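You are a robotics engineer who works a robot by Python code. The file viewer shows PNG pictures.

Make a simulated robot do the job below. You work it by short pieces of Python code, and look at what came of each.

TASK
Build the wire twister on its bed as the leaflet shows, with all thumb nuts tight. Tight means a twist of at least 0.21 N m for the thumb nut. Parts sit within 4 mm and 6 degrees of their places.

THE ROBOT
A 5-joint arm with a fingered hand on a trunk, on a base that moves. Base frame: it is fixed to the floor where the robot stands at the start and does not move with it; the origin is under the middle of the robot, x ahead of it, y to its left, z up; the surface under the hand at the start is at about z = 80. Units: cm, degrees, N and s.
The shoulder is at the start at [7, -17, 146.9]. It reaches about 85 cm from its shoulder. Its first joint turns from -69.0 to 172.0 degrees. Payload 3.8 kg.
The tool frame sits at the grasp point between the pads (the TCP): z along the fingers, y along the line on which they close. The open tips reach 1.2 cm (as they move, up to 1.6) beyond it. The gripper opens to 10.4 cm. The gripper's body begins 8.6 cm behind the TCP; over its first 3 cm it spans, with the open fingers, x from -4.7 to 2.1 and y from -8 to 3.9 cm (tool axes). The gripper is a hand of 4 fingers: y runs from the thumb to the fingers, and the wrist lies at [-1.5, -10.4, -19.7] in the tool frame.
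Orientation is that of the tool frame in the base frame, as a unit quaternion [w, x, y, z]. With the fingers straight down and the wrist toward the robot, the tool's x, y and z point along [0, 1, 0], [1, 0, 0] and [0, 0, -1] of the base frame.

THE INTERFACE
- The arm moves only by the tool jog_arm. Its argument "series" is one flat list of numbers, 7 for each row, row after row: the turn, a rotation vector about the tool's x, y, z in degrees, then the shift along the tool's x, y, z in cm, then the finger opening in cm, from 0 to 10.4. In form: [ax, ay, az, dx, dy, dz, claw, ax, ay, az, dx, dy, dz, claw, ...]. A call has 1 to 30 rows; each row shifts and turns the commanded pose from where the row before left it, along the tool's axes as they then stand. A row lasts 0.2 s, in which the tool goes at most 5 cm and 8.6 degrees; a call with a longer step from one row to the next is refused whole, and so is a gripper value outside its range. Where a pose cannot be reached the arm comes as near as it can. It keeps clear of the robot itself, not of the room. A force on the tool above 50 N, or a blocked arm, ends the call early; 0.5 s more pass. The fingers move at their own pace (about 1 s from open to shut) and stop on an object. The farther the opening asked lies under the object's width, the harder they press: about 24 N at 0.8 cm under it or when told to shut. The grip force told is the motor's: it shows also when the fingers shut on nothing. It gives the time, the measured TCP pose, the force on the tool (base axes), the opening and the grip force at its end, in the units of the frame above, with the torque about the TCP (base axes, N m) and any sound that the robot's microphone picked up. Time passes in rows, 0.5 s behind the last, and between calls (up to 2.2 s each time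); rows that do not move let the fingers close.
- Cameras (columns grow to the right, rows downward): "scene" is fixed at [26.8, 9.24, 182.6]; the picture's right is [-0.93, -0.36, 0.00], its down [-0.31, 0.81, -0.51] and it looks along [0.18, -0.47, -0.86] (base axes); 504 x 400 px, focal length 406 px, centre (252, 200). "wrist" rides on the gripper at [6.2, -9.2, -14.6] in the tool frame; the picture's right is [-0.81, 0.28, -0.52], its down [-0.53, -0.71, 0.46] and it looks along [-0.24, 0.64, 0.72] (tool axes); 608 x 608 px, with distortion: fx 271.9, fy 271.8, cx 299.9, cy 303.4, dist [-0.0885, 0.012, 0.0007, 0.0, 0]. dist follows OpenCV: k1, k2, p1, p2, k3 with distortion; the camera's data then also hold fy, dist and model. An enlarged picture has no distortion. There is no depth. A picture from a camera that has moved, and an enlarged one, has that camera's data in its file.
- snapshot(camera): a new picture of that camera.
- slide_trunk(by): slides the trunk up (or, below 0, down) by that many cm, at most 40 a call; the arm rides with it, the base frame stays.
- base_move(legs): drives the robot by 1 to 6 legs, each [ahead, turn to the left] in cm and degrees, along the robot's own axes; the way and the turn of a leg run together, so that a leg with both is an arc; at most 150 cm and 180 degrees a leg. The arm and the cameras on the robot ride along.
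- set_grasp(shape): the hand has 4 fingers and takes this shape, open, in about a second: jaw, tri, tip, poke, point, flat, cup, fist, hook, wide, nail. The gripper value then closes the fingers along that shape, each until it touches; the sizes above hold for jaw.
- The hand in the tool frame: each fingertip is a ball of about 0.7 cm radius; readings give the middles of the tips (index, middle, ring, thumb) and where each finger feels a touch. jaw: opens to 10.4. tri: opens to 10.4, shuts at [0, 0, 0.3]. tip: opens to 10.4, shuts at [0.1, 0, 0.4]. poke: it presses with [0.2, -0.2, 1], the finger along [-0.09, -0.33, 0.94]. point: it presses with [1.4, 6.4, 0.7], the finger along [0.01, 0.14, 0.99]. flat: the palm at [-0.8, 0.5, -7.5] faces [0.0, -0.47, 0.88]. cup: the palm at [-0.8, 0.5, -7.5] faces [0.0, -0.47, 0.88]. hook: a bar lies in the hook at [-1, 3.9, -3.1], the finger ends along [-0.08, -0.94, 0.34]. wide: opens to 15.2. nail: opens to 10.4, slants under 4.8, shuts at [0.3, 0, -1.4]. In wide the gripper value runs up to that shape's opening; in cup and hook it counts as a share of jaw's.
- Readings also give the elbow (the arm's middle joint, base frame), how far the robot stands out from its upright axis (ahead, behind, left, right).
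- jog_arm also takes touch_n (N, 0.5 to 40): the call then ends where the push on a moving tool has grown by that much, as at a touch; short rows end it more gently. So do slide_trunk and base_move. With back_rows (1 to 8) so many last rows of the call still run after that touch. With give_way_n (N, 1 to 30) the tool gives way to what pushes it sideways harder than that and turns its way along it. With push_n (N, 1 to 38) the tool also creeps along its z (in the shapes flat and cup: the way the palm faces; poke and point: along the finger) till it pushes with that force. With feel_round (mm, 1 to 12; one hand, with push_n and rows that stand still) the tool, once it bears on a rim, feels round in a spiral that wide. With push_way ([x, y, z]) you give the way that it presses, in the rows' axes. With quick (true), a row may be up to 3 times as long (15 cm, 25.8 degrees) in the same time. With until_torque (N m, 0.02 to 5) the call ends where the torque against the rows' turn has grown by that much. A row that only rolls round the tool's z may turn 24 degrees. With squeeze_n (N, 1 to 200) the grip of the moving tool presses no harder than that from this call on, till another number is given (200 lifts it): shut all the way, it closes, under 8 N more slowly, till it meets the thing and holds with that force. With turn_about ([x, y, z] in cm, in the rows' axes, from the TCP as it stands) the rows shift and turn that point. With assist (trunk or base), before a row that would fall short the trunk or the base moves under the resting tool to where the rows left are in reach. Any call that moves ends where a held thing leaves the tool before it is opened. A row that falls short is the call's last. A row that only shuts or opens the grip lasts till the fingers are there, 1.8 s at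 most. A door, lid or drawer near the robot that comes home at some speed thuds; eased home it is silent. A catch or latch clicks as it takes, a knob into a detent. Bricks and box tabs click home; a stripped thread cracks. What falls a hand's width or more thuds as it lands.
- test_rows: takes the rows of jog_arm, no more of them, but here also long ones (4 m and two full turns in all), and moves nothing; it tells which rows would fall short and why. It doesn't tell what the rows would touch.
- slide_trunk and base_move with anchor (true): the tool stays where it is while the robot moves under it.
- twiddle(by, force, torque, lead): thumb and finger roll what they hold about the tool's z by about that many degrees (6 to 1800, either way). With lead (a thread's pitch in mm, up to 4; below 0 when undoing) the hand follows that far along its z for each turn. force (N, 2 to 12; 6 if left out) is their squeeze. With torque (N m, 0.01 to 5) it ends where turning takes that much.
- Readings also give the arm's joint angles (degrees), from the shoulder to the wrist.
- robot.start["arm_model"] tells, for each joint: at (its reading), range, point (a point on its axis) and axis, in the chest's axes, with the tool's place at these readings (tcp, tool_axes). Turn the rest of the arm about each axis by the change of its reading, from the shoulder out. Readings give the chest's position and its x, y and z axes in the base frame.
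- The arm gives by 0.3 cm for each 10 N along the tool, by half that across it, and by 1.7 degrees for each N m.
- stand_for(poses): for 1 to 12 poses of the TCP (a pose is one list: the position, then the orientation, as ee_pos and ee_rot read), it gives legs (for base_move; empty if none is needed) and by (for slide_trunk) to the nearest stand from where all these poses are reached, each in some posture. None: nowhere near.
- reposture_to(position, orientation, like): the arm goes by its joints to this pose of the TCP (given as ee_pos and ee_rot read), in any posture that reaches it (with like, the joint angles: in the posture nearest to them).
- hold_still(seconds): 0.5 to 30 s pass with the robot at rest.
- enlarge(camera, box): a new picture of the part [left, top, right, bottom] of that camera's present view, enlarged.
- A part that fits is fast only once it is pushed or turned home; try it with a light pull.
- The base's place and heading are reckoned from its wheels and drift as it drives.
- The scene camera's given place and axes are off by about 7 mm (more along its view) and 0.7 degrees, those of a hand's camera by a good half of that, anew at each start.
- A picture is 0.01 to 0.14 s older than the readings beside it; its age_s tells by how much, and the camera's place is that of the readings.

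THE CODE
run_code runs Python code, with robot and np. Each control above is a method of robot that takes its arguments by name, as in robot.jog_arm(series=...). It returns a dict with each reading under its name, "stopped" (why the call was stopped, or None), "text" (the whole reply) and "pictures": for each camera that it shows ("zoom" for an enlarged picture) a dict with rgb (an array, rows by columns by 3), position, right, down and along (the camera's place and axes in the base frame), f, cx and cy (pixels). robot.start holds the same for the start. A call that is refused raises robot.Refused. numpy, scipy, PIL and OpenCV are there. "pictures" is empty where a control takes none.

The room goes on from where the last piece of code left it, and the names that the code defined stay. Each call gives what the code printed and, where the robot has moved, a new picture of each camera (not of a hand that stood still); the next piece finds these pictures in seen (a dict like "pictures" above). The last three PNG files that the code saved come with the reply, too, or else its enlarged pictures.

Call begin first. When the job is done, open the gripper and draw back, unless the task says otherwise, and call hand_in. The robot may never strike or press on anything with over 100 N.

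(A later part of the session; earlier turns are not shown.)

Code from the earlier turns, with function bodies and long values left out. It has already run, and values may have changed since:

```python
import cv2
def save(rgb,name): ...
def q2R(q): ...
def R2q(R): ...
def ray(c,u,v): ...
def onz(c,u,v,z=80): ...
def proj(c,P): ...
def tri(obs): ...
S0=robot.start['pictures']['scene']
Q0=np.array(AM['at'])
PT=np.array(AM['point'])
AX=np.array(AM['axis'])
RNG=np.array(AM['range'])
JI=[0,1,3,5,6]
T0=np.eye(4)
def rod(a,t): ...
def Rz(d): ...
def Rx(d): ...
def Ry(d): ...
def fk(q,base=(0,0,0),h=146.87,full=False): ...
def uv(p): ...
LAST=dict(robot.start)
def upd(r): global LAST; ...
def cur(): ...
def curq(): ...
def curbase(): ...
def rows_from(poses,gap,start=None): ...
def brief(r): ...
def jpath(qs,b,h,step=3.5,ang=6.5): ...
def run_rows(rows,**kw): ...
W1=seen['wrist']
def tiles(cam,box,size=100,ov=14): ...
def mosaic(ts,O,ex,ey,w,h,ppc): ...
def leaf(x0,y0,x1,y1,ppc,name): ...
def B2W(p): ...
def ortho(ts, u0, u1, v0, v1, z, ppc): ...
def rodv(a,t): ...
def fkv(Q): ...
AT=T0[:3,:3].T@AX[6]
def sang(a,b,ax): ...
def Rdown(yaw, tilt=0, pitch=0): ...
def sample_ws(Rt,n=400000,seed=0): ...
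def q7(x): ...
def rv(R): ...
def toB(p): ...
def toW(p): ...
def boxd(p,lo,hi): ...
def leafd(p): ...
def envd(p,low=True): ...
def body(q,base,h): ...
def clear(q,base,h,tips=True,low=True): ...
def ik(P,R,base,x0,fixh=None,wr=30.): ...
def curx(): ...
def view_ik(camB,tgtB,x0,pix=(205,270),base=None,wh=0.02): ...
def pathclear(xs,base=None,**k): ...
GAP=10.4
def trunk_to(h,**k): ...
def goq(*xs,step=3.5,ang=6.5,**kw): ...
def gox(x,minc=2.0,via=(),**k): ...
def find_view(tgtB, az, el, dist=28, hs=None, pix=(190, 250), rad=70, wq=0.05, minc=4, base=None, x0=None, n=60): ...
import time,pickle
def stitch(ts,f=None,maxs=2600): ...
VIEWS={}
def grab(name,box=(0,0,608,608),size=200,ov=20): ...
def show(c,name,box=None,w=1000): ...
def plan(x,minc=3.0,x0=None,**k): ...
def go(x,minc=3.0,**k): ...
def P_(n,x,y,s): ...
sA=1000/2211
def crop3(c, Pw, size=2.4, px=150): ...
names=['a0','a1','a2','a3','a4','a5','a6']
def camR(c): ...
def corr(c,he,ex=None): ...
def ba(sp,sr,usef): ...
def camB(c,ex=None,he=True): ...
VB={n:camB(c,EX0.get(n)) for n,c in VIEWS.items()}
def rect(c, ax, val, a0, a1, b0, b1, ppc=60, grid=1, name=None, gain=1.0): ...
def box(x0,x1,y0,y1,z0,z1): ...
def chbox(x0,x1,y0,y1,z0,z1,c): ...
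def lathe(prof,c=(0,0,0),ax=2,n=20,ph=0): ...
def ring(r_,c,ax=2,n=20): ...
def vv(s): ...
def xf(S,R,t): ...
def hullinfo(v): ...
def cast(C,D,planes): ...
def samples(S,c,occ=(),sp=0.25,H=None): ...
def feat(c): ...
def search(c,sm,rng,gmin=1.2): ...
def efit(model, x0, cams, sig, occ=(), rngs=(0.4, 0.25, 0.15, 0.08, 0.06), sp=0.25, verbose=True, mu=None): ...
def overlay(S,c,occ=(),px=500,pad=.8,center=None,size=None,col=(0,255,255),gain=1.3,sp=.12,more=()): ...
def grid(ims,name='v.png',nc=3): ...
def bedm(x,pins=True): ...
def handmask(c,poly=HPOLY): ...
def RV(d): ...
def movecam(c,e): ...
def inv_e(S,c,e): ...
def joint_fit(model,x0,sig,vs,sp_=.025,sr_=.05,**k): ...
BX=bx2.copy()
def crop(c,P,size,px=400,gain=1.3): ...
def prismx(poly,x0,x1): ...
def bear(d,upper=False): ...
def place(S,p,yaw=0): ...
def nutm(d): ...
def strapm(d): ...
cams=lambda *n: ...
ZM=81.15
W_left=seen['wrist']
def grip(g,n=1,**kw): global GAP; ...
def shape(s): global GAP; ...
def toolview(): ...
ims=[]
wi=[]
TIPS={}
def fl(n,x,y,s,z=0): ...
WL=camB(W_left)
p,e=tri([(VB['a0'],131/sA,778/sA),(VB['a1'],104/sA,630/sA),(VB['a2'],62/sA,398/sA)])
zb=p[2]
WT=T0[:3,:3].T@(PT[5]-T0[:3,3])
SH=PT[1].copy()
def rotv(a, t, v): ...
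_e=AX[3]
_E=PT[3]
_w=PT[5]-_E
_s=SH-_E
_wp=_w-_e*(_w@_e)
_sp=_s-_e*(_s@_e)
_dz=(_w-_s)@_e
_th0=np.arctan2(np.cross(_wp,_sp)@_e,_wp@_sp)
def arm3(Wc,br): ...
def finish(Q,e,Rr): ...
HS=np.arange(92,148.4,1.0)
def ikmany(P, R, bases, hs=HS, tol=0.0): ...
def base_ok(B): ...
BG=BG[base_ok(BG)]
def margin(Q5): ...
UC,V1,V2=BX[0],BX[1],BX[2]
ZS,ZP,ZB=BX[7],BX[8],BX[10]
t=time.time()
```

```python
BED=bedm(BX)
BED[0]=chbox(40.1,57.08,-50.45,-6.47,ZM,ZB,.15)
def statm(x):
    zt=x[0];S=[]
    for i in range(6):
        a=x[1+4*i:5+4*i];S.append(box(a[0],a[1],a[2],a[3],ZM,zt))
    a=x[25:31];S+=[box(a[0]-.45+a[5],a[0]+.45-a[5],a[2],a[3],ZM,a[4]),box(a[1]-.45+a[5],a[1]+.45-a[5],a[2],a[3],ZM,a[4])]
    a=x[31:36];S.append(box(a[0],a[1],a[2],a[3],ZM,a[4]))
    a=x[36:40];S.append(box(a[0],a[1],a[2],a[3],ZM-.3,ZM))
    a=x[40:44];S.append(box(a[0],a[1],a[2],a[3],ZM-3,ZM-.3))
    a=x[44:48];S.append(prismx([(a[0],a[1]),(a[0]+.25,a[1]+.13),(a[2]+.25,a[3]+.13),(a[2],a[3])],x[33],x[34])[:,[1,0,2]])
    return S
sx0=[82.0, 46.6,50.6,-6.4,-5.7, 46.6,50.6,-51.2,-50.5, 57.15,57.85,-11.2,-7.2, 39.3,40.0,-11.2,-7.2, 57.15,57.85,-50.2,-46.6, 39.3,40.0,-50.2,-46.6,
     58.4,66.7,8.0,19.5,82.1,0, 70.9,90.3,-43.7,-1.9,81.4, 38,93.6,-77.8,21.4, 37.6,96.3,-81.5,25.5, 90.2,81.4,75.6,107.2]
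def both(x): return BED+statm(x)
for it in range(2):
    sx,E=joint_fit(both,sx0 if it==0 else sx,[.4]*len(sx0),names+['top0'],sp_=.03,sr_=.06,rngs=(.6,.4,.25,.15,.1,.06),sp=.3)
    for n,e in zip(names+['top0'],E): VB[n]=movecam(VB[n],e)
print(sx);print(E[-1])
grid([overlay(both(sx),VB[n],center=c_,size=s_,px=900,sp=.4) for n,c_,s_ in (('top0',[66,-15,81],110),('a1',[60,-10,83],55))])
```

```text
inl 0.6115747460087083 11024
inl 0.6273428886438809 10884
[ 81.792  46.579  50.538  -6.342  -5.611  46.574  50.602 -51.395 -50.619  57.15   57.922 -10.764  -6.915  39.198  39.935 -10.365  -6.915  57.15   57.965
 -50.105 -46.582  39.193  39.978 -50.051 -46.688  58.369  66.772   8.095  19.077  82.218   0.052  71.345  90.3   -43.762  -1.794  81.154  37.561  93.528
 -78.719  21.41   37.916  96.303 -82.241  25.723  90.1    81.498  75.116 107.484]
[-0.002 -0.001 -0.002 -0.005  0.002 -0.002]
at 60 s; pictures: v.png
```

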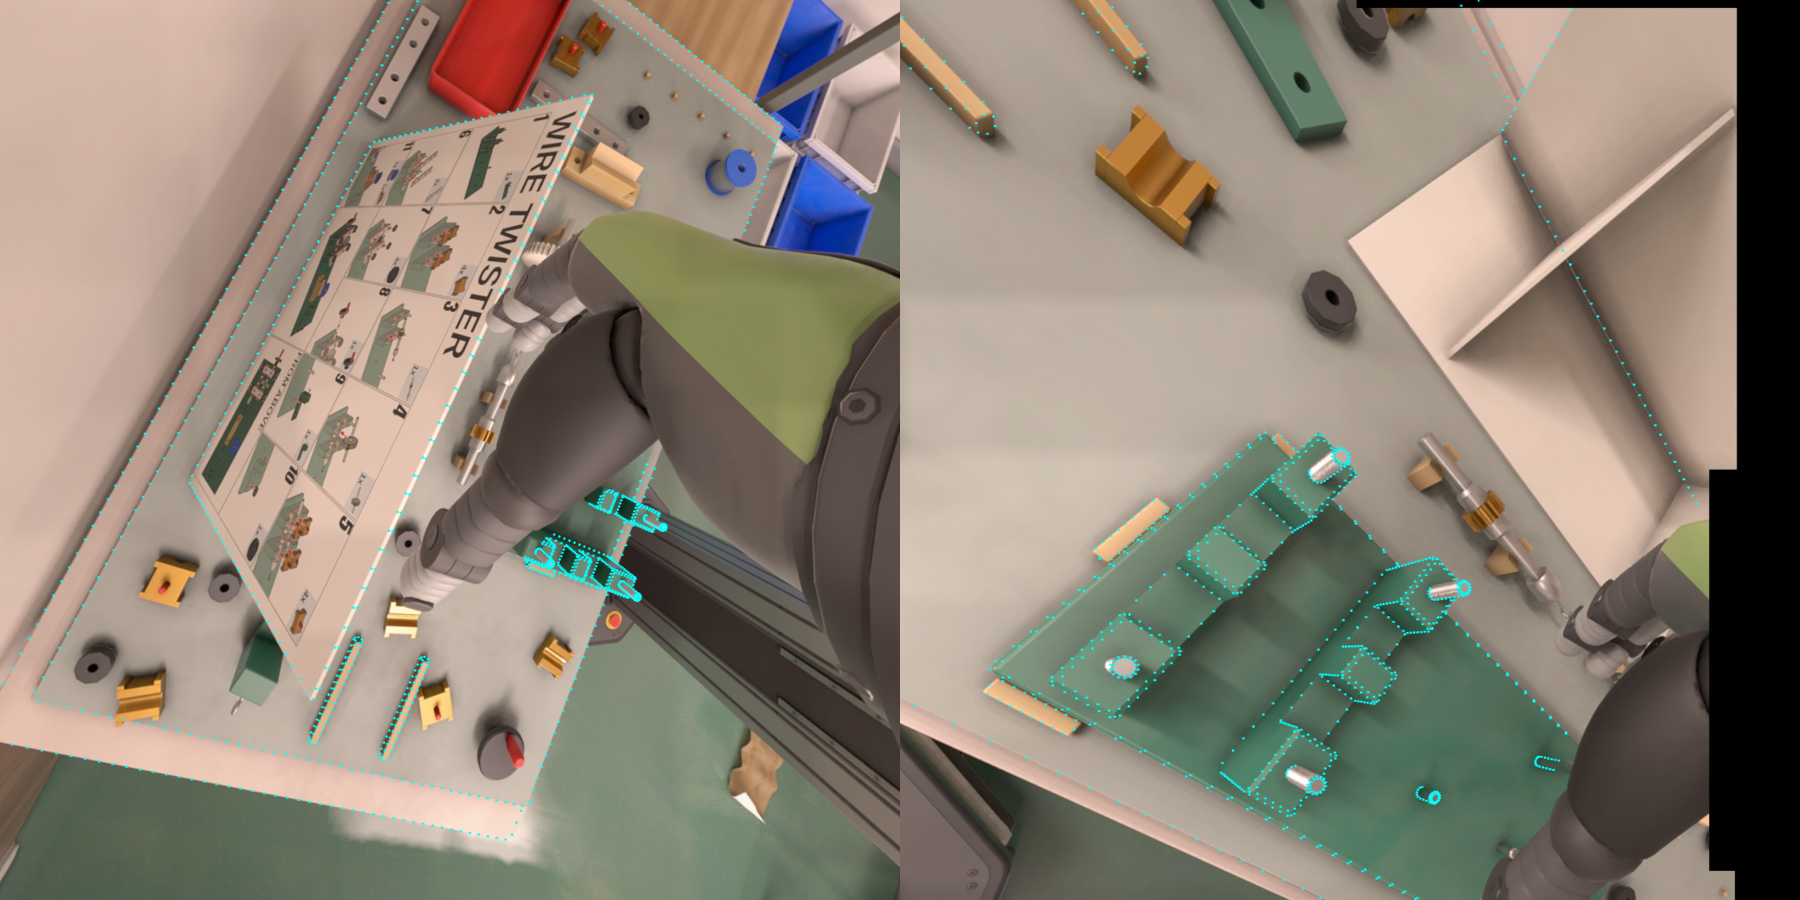

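```python
def loopz(u0,u1,v0,v1,z): return ('loop',np.array([[u0,v0,z],[u1,v0,z],[u1,v1,z],[u0,v1,z]],float))
def statm2(x):
    S=statm(x);a=x[31:36];S[8]=('line',np.array([[a[1],a[2],a[4]],[a[0],a[2],a[4]],[a[0],a[3],a[4]],[a[1],a[3],a[4]]]));return S
sx[35]=81.25;sx[31]=71.2
sg=np.full(len(sx),.3);sg[32]=0;sg[35]=.1
sx,E=joint_fit(lambda x:BED+statm2(x),sx,sg,names+['top0'],sp_=.01,sr_=.02,rngs=(.4,.25,.15,.1,.06),sp=.3);print(sx[31:36])
STAT=statm2(sx)
print('spindle end',tri([(VB['a1'],405/sA,334/sA),(VB['a2'],489/sA,337/sA),(VB['a0'],413/sA,363/sA),(VB['a3'],(1361-1116)/.4,510/.4)]))
print('gear shaft L',tri([(VB['a5'],512/sA,290/sA),(VB['a2'],498/sA,537/sA),(VB['a4'],377/.4,481/.4),(VB['a6'],(942-558)/.4,469/.4)]))
print('gear shaft R',tri([(VB['a4'],260/.4,568/.4),(VB['a6'],(808-558)/.4,515/.4)]))
a=rect(VB['a2'],'z',84.6,-32,-10,61,68,60);b=rect(VB['a4'],'z',86.2,-51,-29,60,71,60);save(np.vstack([a,b]),'r1.png')
```

```text
inl 0.6267717930545712 11288
[ 71.125  90.3   -43.801  -1.708  81.3  ]
spindle end (array([ 63.906, -12.364,  84.382]), [0.06, 0.01, 0.15, 0.12])
gear shaft L (array([ 65.005, -32.168,  86.015]), [0.14, 0.07, 0.14, 0.09])
gear shaft R (array([ 65.098, -46.429,  85.762]), [0.0, 0.0])
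at 60 s; pictures: r1.png
```

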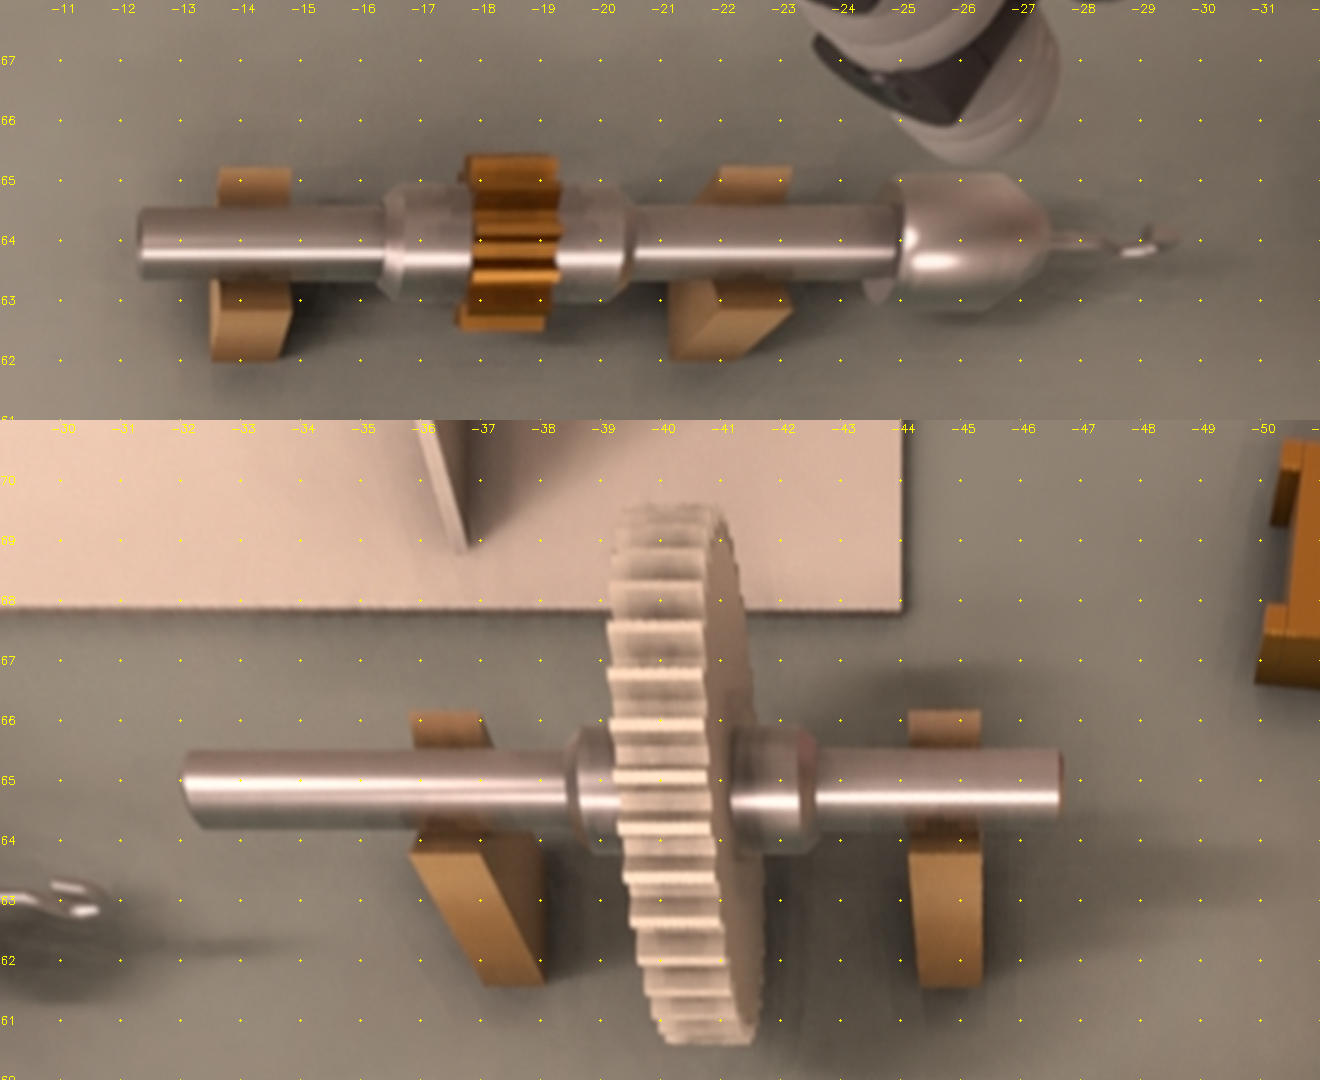

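```python
def spinm(d):
    rs,a,rc,c1,c2,rg,gt,k0,rk,k1,k2,r2=d;L=lambda p,n=20:lathe(p,ax=1,n=n)
    return [L([(rs,a),(rs,k0)]),L([(rs+.1,c2),(rc,c1),(rc,-c1),(rs+.1,-c2)]),L([(rg,gt),(rg,-gt)]),L([(rk,k0),(rk,k1),(r2,k2)])]
def gearm(d):
    rs,a,b,rc,c1,c2,rg,gt=d;L=lambda p,n=20:lathe(p,ax=1,n=n)
    return [L([(rs,a),(rs,b)]),L([(rs+.1,c2),(rc,c1),(rc,-c1),(rs+.1,-c2)]),L([(rg,gt),(rg,-gt)],30)]
def m(x): return place(spinm(x[4:]),x[:3],x[3])
xsp=efit(m,[63.9,-18.5,84.35,0,.6,6.15,1,1.85,2.1,1.45,.7,-6.3,1.1,-8,-9,.4],cams('a0','a1','a2','a3','a5','a4'),[.3,.3,.3,1]+[.1]*7+[.3,.1,.3,.3,.1],rngs=(.3,.2,.1,.06,.05),sp=.15)
ims=[overlay(m(xsp),VB[n],px=500,sp=.2) for n in ('a1','a3')]
def m(x): return place(gearm(x[4:]),x[:3],x[3])
xg=efit(m,[65.03,-40.5,85.9,0,.6,8.35,-6,1,1.85,2.1,3.95,.7],cams('a2','a4','a5','a6'),[.3,.3,.3,1,.1,.3,.3]+[.1]*5,rngs=(.3,.2,.1,.06,.05),sp=.15)
ims+=[overlay(m(xg),VB[n],px=500,sp=.2) for n in ('a6',)]
def m(x): return place(bear(x[4:],True),x[:3],x[3])
DL=[1.8,1.5,1.89,.55,1.52,.72,.66,.3,1.2]
xu=efit(m,[54.9,12.4,ZM,-57]+DL,cams('a0','top0','a3','a4'),[.6,.6,0,8]+[.01]*4+[.1,.01,.01,.1,.5],rngs=(.7,.5,.3,.2,.1,.06,.05),sp=.12)
ims+=[overlay(m(xu),VB[n],px=500) for n in ('a0',)]
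ims+=[crop(VB['a0'],[75.5,8,83],14,500),crop(VB['a4'],[63,-55.7,83],15,500)]
grid(ims)
print('tail top',tri([(VB['a0'],266/sA,100/sA),(VB['a3'],(1512-1116)/.4,517/.4)]))
print('crank tip',tri([(VB['a3'],(1531-1116)/.4,337/.4),(VB['a4'],550/.4,223/.4),(VB['top0'],*proj(VB['top0'],[41.2,16.6,81.5])[0])]))
print('spool top',tri([(VB['a5'],478/sA,752/sA),(VB['a2'],345/sA,785/sA),(VB['a1'],597/sA,735/sA),(VB['top0'],*proj(VB['top0'],[42.6,-70.6,81.5])[0])]))
```

```text
fit n=1328 inl=0.52 x [ 64.107 -18.495  84.063   0.074   0.597   6.125   0.953   1.802   2.086   1.399   0.672  -6.395   1.04   -8.337  -9.031   0.472] sd [0.009 0.007 0.012 0.086 0.008 0.02  0.011 0.012 0.012 0.011 0.012 0.013 0.012 0.032 0.018 0.025]
fit n=881 inl=0.52 x [ 65.085 -40.558  85.738   0.027   0.6     8.426  -6.081   0.952   1.819   2.081   3.923   0.703] sd [0.013 0.007 0.014 0.11  0.01  0.025 0.025 0.019 0.018 0.017 0.012 0.007]
fit n=1126 inl=0.24 x [ 55.143  12.278  81.15  -54.627   1.801   1.5     1.887   0.55    1.477   0.72    0.66    0.293   1.421] sd [0.009 0.012 0.    0.302 0.007 0.01  0.009 0.009 0.019 0.01  0.01  0.009 0.028]
tail top (array([74.121, 12.872, 87.263]), [0.23, 0.23])
crank tip (array([45.575, 12.684, 87.281]), [0.2, 0.17, 0.03])
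spool top (array([ 44.921, -67.64 ,  85.021]), [0.13, 0.18, 0.07, 0.28])
at 60 s; pictures: v.png
```

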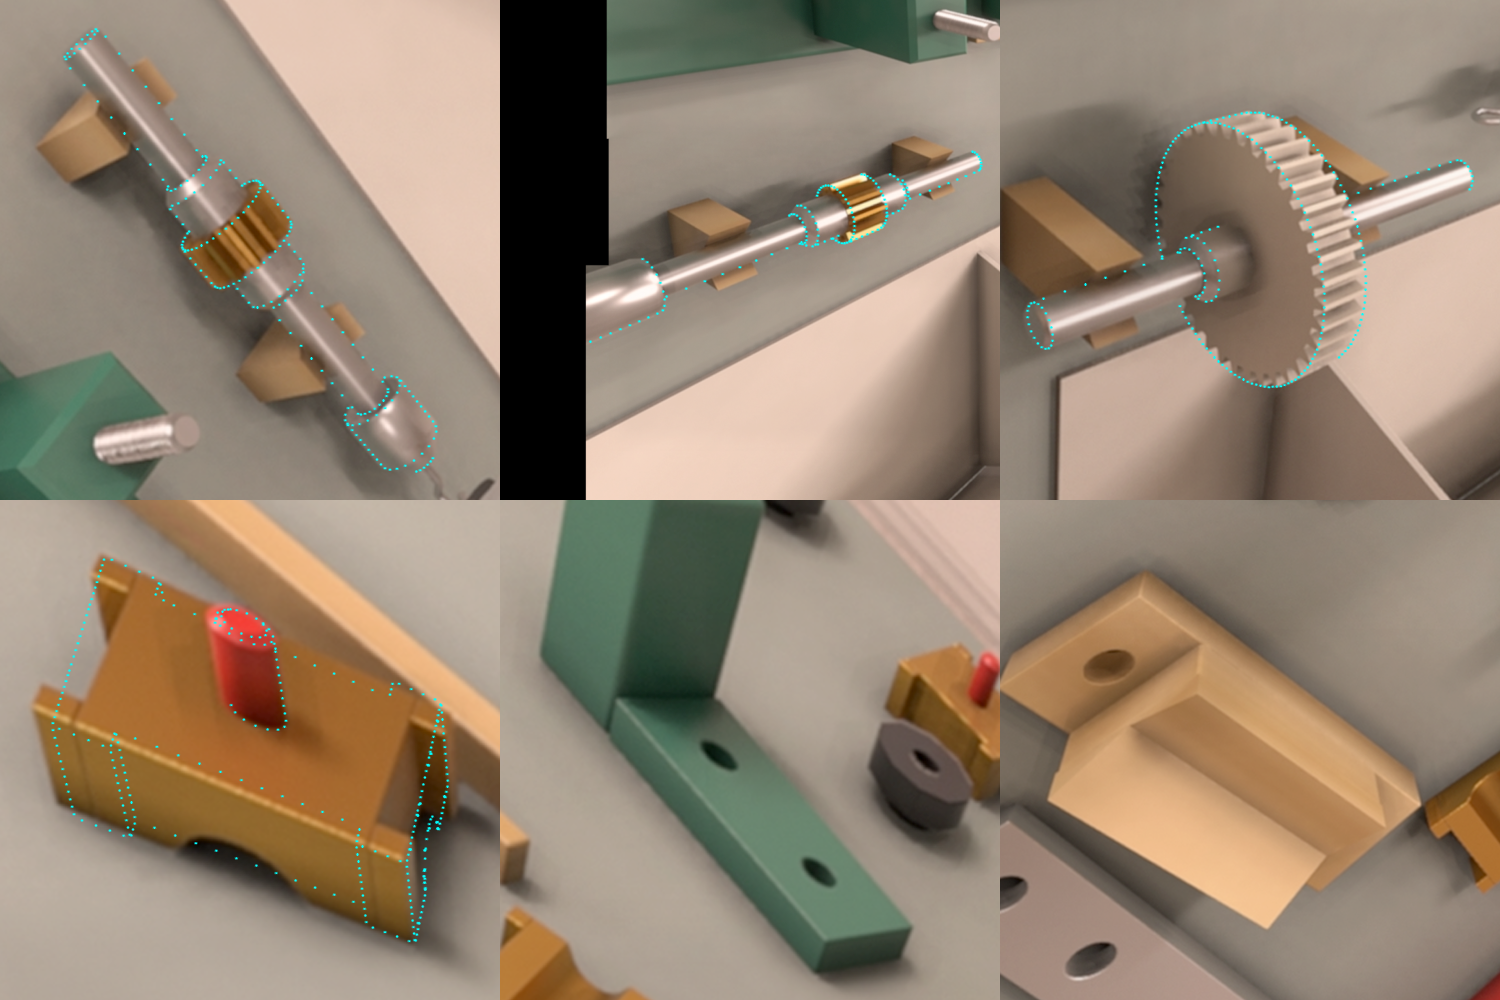

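```python
def m(x): return place(bear(x[4:],True),x[:3],x[3])
xu=efit(m,[55.1,12.3,ZM,35.4]+DL[:7]+[.3,1.45],cams('a0','top0','a3','a4'),[.6,.6,0,8]+[.01]*4+[.1,.01,.01,.1,.5],rngs=(.3,.2,.1,.06,.05),sp=.12)
ims=[overlay(m(xu),VB['a0'],px=400)]
DU=xu[4:].copy()
def tailm(d): # origin under the stud hole, y toward the hook
    y0,y1,y2,w1,w2,H,Hf,rh=d;return [box(-w1,w1,y1,y0,0,H),box(-w2,w2,y2,y1,0,Hf),ring(rh,(0,0,Hf),n=14),ring(rh,(0,3.733,Hf),n=14)]
def m(x): return place(tailm(x[4:]),x[:3],x[3])
xt=efit(m,[74.7,4.8,ZM,-9.5,8,5.55,-2,1.9,1.8,6.1,1,.48],cams('a0','top0','a3','a1','a2'),[.5,.5,0,3]+[.2]*8,rngs=(.6,.4,.3,.2,.1,.06,.05),sp=.2)
ims+=[overlay(m(xt),VB['a0'],px=400,sp=.25)]
def guidem(d):
    hl,hw,H,l2,w2,H2,w3,H3,rh=d
    return [box(-hw,hw,-hl,hl,0,H)]+[prismx([(0,H),(s*w2,H),(s*w2,H2),(s*w3,H3),(s*(w3-.1),H3),(0,H2)],-l2,l2)[:,[1,0,2]] for s in (1,-1)]+[ring(rh,(0,s*4.313,H),n=14) for s in (1,-1)]
def crankm(d): # origin at hub's end face, z along axis, handle toward +x
    rh,h1,rd,h2,e,rk,h3=d;return [lathe([(rh,0),(rh,h1)]),lathe([(rd,h1),(rd,h2)],n=32),lathe([(rk*.8,h2),(rk,h3-1),(rk*.85,h3)],(e,0,0),n=14)]
def m(x): return place(crankm(x[4:]),x[:3],x[3])
xc=efit(m,[46.3,14.3,ZM,-115,1.15,1.9,2.95,2.8,2.0,.7,6.15],cams('top0','a3','a4'),[.5,.5,0,20]+[.15]*7,rngs=(.8,.6,.4,.3,.2,.1,.06),sp=.2)
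ims+=[overlay(m(xc),VB['a3'],px=400,sp=.25),overlay(m(xc),VB['top0'],px=400,sp=.25)]
def spoolm(d):
    r_,t,H,rc,rh=d;return [lathe([(r_,0),(r_,t)],n=32),lathe([(rc,t),(rc,H-t)],n=24),lathe([(r_,H-t),(r_,H)],n=32),ring(rh,(0,0,H),n=14)]
def m(x): return place(spoolm(x[4:]),x[:3],x[3])
xo=efit(m,[44.95,-67.6,ZM,0,2.65,.3,4,2.1,.55],cams('top0','a5','a2','a1'),[.5,.5,0,0]+[.2]*5,rngs=(.6,.4,.3,.2,.1,.06),sp=.2)
ims+=[overlay(m(xo),VB['a5'],px=400,sp=.25)]
def m(x): return place(guidem(x[4:]),x[:3],x[3])
xgu=efit(m,[62.7,-55.7,ZM,93.5,5.45,1.72,1.8,3.4,1.2,3.7,1.7,5.2,.48],cams('top0','a4','a6'),[.5,.5,0,3]+[.2,.2,.3,.2,.3,.5,.3,.5,.1],rngs=(.6,.4,.3,.2,.1,.06),sp=.2)
ims+=[overlay(m(xgu),VB[n],px=400,sp=.25) for n in ('a4','top0','a6')]
grid(ims,nc=4)
```

```text
fit n=1099 inl=0.64 x [55.111 12.278 81.15  32.771  1.798  1.504  1.888  0.551  1.493  0.72   0.66   0.312  1.381] sd [0.005 0.007 0.    0.175 0.005 0.007 0.006 0.008 0.008 0.01  0.01  0.009 0.022]
fit n=974 inl=0.55 x [ 74.69    4.968  81.15  -10.169   7.951   5.642  -1.98    1.744   1.823   6.275   1.043   0.47 ] sd [0.014 0.017 0.    0.12  0.023 0.021 0.018 0.008 0.01  0.016 0.014 0.012]
fit n=421 inl=0.54 x [ 45.603  14.537  81.15  -92.015   1.222   1.856   2.682   2.844   1.96    0.65    6.233] sd [0.013 0.03  0.    0.603 0.041 0.034 0.01  0.022 0.035 0.016 0.025]
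fit n=821 inl=0.28 x [ 44.916 -67.586  81.15    0.      2.769   0.24    4.041   2.243   0.509] sd [0.009 0.02  0.    0.    0.009 0.015 0.018 0.015 0.031]
fit n=890 inl=0.50 x [ 62.8   -55.958  81.15   93.975   5.507   1.602   1.904   3.417   1.542   4.123   1.612   5.124   0.479] sd [0.007 0.005 0.    0.083 0.011 0.01  0.023 0.01  0.022 0.024 0.008 0.021 0.017]
at 60 s; pictures: v.png
```

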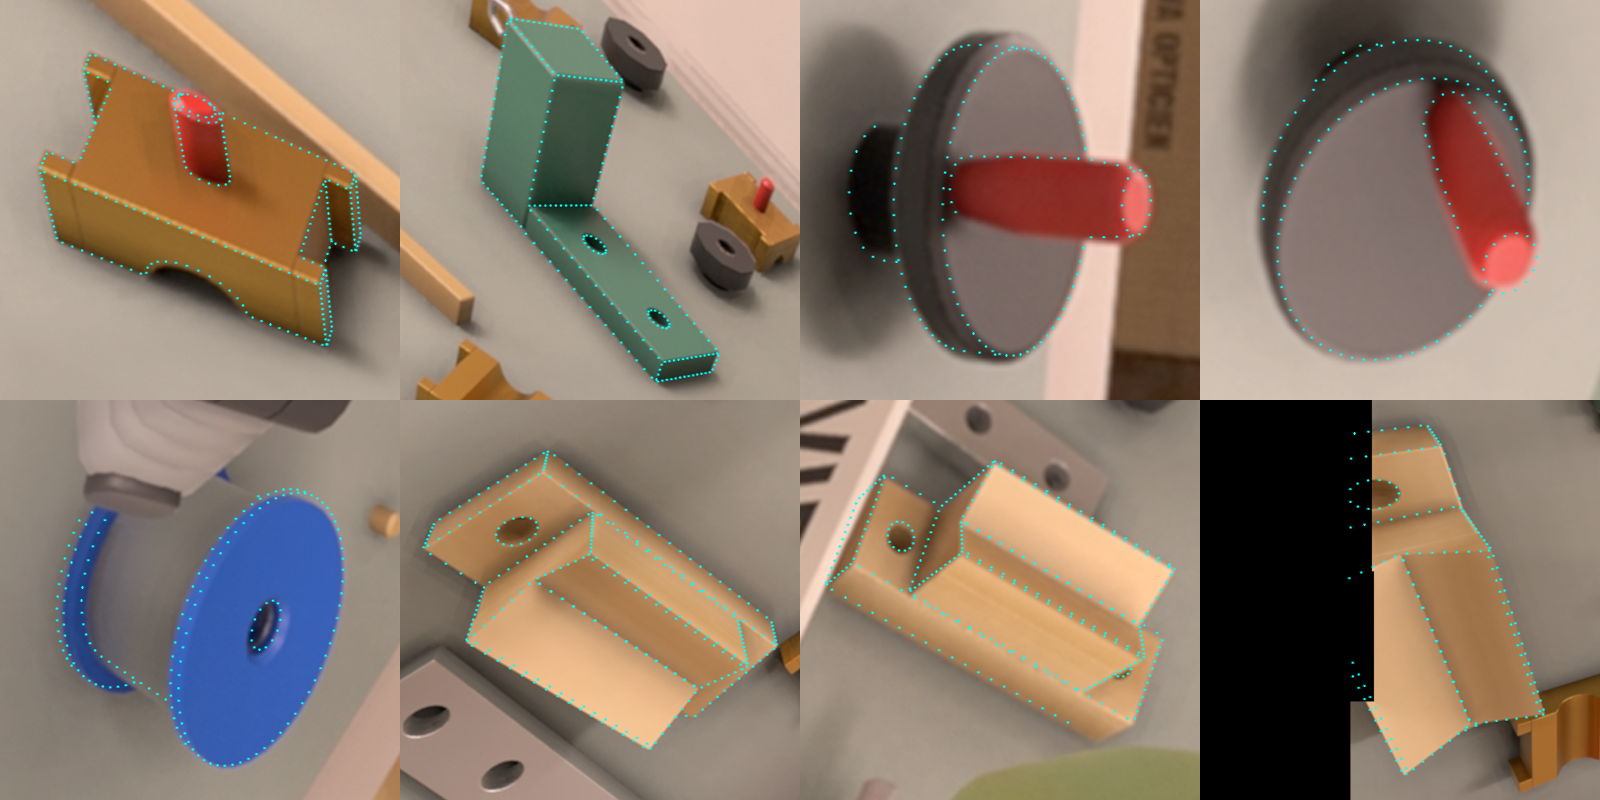

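```python
DL=[1.8,1.5,1.89,.55,1.5,.72,.68,.31,1.4]
def nutm(d):
    r_,H,rh,hb,rb=d;return [lathe([(r_,hb),(r_,H)],n=10),lathe([(rb,0),(rb,hb)],n=16),ring(rh,(0,0,H),n=16)]
def m(x): return place(nutm(x[4:]),x[:3],x[3])
xn=efit(m,[66.38,-3.69,ZM,-11,1.5,1.5,.42,.55,.9],cams('a0','a1','a2','a3'),[.2,.2,0,10,.1,.2,.1,.3,.2],rngs=(.2,.1,.06,.05),sp=.12)
MOD=dict(L=bear(DL),U=bear(DL,True),N=nutm(xn[4:]),T=strapm([7.55,1.2,.85,.49,.49]),spin=spinm(xsp[4:]),gear=gearm(xg[4:]),tail=tailm(xt[4:]),crank=crankm(xc[4:]),spool=spoolm([2.7,.3,4,2.2,.55]),guide=guidem([5.5,1.6,1.9,3.4,1.58,4.1,1.6,5.12,.48]))
PARTS={}
def setp(n,kind,p,yaw): PARTS[n]=dict(k=kind,p=np.array(p,float),R=Rz(yaw))
def solids(n): a=PARTS[n];return xf(MOD[a['k']],a['R'],a['p'])
def yawof(R): return float(np.degrees(np.arctan2(R[1,0],R[0,0])))
def fitflat(n,cs,rngs=(.5,.3,.2,.1,.06,.05),occ=(),sz=0.0,syaw=8,verbose=True,sp=.12):
    a=PARTS[n];x=efit(lambda x:place(MOD[a['k']],x[:3],x[3]),np.r_[a['p'],yawof(a['R'])],cs,[.5,.5,sz,syaw],occ=occ,rngs=rngs,sp=sp,verbose=False)
    a['p']=x[:3];a['R']=Rz(x[3])
    if verbose: print(n,x,'inl %.2f n %d'%(efit.inl,efit.n))
    return x
for n,k,p,y in [('L1','L',(42.8,3.0),-13),('L2','L',(63.15,4.2),13.3),('L3','L',(71.36,-52.64),-5.5),('L4','L',(84.7,18.5),22),('U1','U',(55.11,12.28),32.8),('U2','U',(87.6,7.7),90),('U3','U',(73.9,-68),98),('U4','U',(71.9,-73.2),-6),
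  ('N1','N',(66.38,-3.69),xn[3]),('N2','N',(48.6,-53.6),0),('N3','N',(61.7,-66.6),0),('N4','N',(82.4,6.7),0),('N5','N',(89.9,16.7),0),('T1','T',(68.58,-61.6),-1.8),('T2','T',(91.65,-54.3),90),
  ('tail','tail',xt[:2],xt[3]),('crank','crank',xc[:2],xc[3]),('spool','spool',xo[:2],0),('guide','guide',xgu[:2],xgu[3])]: setp(n,k,[p[0],p[1],ZM],y)
setp('spin','spin',xsp[:3],0);setp('gear','gear',xg[:3],0)
ims=[]
for n,vs in [('L1',('top0','a2','a0','a3')),('L4',('top0',)),('U2',('top0',)),('U3',('top0','a4')),('U4',('top0',)),('N2',('a5','a2','a6')),('N3',('top0',)),('N4',('top0','a0','a3')),('N5',('top0','a0','a3')),('T2',('top0',))]:
    fitflat(n,cams(*vs),syaw=18 if n[0]=='N' else 8);ims.append(overlay(solids(n),VB[vs[0]],px=260,sp=.2))
grid(ims,nc=5)
def world(ex=()): return BED+STAT+[s for n in PARTS if n not in ex and PARTS[n].get('on',True) for s in solids(n)]
# scene camera
ts=[]
for x_ in (30,170,300):
    for y_ in (60,170,280):
        if (x_,y_) in ((30,60),(300,280)): continue
        ts.append(robot.enlarge(camera='scene',box=[x_,y_,x_+151,y_+120])['pictures']['zoom'])
SCN=camB(stitch(ts),he=False);save(SCN['rgb'][::2,::2],'s.png');print(SCN['f'])
```

```text
fit n=604 inl=0.66 x [ 66.389  -3.672  81.15  -13.858   1.467   1.511   0.391   0.562   0.85 ] sd [0.013 0.009 0.    0.965 0.006 0.017 0.014 0.021 0.079]
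L1 [ 42.42    3.3    81.15  -14.316] inl 0.48 n 1140
L4 [84.678 18.604 81.15  23.937] inl 0.77 n 310
U2 [87.453  7.676 81.15  90.561] inl 0.70 n 240
U3 [ 73.991 -68.209  81.15   97.197] inl 0.34 n 536
U4 [ 71.831 -73.647  81.15   -6.406] inl 0.54 n 269
N2 [ 48.642 -54.266  81.15  -13.356] inl 0.41 n 381
N3 [ 61.303 -66.763  81.15  -10.014] inl 0.58 n 151
N4 [ 82.357   6.475  81.15  -10.334] inl 0.52 n 489
N5 [ 89.829  16.533  81.15  -14.412] inl 0.52 n 508
T2 [ 91.485 -54.524  81.15   90.193] inl 0.43 n 242
1352.2
at 60 s; pictures: v.png, s.png
```

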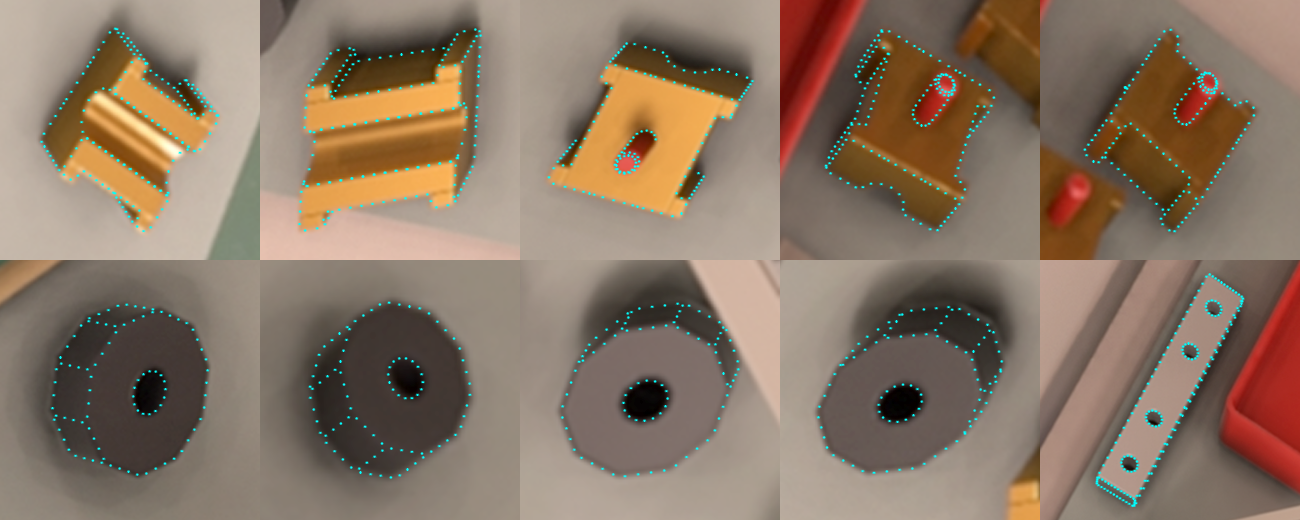

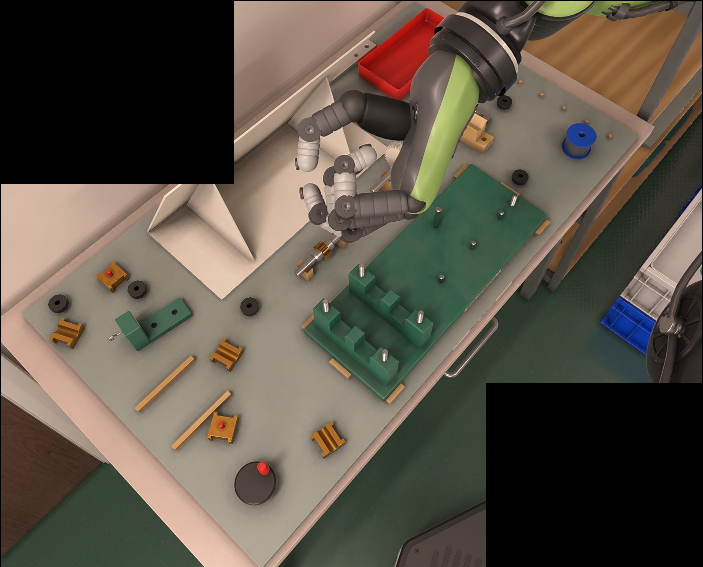

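```python
def pts3(S,c,occ=(),sp=.4):
    sm=samples(S,c,occ,sp);Vv=np.vstack([vv(s) for s in S]);P=Vv[sm['ia']]*(1-sm['t'])+Vv[sm['ib']]*sm['t']
    e=Vv[sm['ib']]-Vv[sm['ia']];return P,e/np.linalg.norm(e,axis=1)[:,None],sm
def coarse(P,sm,c,rng=4,step=.25,arng=4,astep=.5,piv=None):
    ppc=np.median(sm['ppc']);ds=max(1,ppc*step/2.2);im=cv2.resize(feat(c),None,fx=1/ds,fy=1/ds,interpolation=cv2.INTER_AREA)
    gx=cv2.Sobel(im,cv2.CV_32F,1,0)/8;gy=cv2.Sobel(im,cv2.CV_32F,0,1)/8;NB=8;maps=[]
    bad=cv2.dilate((im.min(2)<3).astype(np.uint8),np.ones((5,5)))>0
    if c.get('mask') is not None: bad|=cv2.resize(c['mask'].astype(np.uint8),im.shape[1::-1])>0
    for k in range(NB):
        a=k*np.pi/NB;g=np.linalg.norm(gx*np.cos(a)+gy*np.sin(a),axis=2);g2=np.linalg.norm(-gx*np.sin(a)+gy*np.cos(a),axis=2)
        m=np.clip((g-g2)/10,0,1)**.7;m[bad]=0;maps.append(cv2.GaussianBlur(m.astype('f4'),(0,0),.8))
    maps=np.array(maps);i=np.random.default_rng(0).permutation(len(P))[:1200];P=P[i];n=sm['n'][i]
    kb=(np.round(np.arctan2(n[:,1],n[:,0])/np.pi*NB).astype(int))%NB;piv=np.median(P,0) if piv is None else piv
    d=np.arange(-rng,rng+1e-6,step);D=np.array([(a,b,0) for a in d for b in d]);Rc=camR(c);Dc=(D@Rc).astype('f4');res=[]
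    for an in np.arange(-arng,arng+1e-6,astep):
        L=((((P-piv)@Rz(an).T+piv)-c['position'])@Rc).astype('f4')[None]+Dc[:,None]
        x=((c['cx']+c['f']*L[...,0]/L[...,2])/ds).astype(int).clip(0,maps.shape[2]-1);y=((c['cy']+c['f']*L[...,1]/L[...,2])/ds).astype(int).clip(0,maps.shape[1]-1)
        res.append((an,maps[kb[None],y,x].mean(1)))
    sc=np.array([r[1] for r in res]);ia,id_=np.unravel_index(sc.argmax(),sc.shape)
    far=np.linalg.norm(D-D[id_],axis=1)>1.0
    return np.r_[D[id_],0,0,res[ia][0]],piv,float(sc.max()),float(sc[:,far].max()) if far.any() else 0.
def rigid(P,x,piv): return (P-piv)@RV(x[3:6]).T+piv+x[:3]
def posefit(P,e,c,x0,piv,sig,rngs=(.4,.25,.15,.08,.06),mu=None):
    x=np.array(x0,float);sig=np.array(sig,float);mu=np.zeros(6) if mu is None else mu
    for rng in rngs:
        Q=rigid(P,x,piv);p=proj(c,Q);t=proj(c,Q+.02*e@RV(x[3:6]).T)-p;t/=np.maximum(np.linalg.norm(t,axis=1),1e-9)[:,None];n=np.stack([-t[:,1],t[:,0]],1)
        ppc=c['f']/((Q-c['position'])@c['along']);off,ok,W=search(c,dict(p=p,n=n,ppc=ppc),rng)
        J=np.stack([np.einsum('ni,ni->n',proj(c,rigid(P,x+np.eye(6)[j]*1e-3,piv))-p,n)/ppc/1e-3 for j in range(6)],1)[ok];r0=(-off/ppc)[ok];W=W[ok];dx=np.zeros(6);sc=max(rng*.35,.025)
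        for it in range(12):
            r_=r0+J@dx;w=W/(1+(r_/(sc*(2 if it<4 else 1)))**2)**2/(max(sc,.05)*1.5)**2*min(1,600/len(r0))
            A=J.T@(J*w[:,None])+np.diag(1/sig**2);dx=np.linalg.solve(A,-J.T@(w*r0)-(x-mu)/sig**2)
        x+=dx
    return x,float((abs(r0+J@dx)<.035).sum()/len(P))
def invcam(c,x,piv):
    R=RV(x[3:6]).T;d=dict(c);d.update(position=R@(c['position']-piv-x[:3])+piv,right=R@c['right'],down=R@c['down'],along=R@c['along']);return d
t=time.time();P,e,sm=pts3(world(),SCN,sp=.5);x,piv,s1,s2=coarse(P,sm,SCN,3,.25,2,.5);print(x,s1,s2,time.time()-t)
x,inl=posefit(P,e,SCN,x,piv,[2,2,2,1.5,1.5,1.5],rngs=(.8,.6,.4,.3,.2,.15,.1,.1));print(x,inl,time.time()-t)
SC2=invcam(SCN,x,piv);print(SC2['position']-SCN['position'])
def camS(c):
    d=dict(c);d.update({k:SC2[k] for k in ('position','right','down','along')});return d
save(overlay(world(),SC2,center=[62,-15,82],size=95,px=1100,sp=.5),'v.png')
```

```text
[0.25 1.75 0.   0.   0.   0.5 ] 0.5142017602920532 0.3287047743797302 2.9233837127685547
[ 0.278  1.694 -0.231  0.66  -0.12   0.743] 0.43228747653526417 3.065004825592041
[ 0.407 -0.072 -0.114]
at 60 s; pictures: v.png
```

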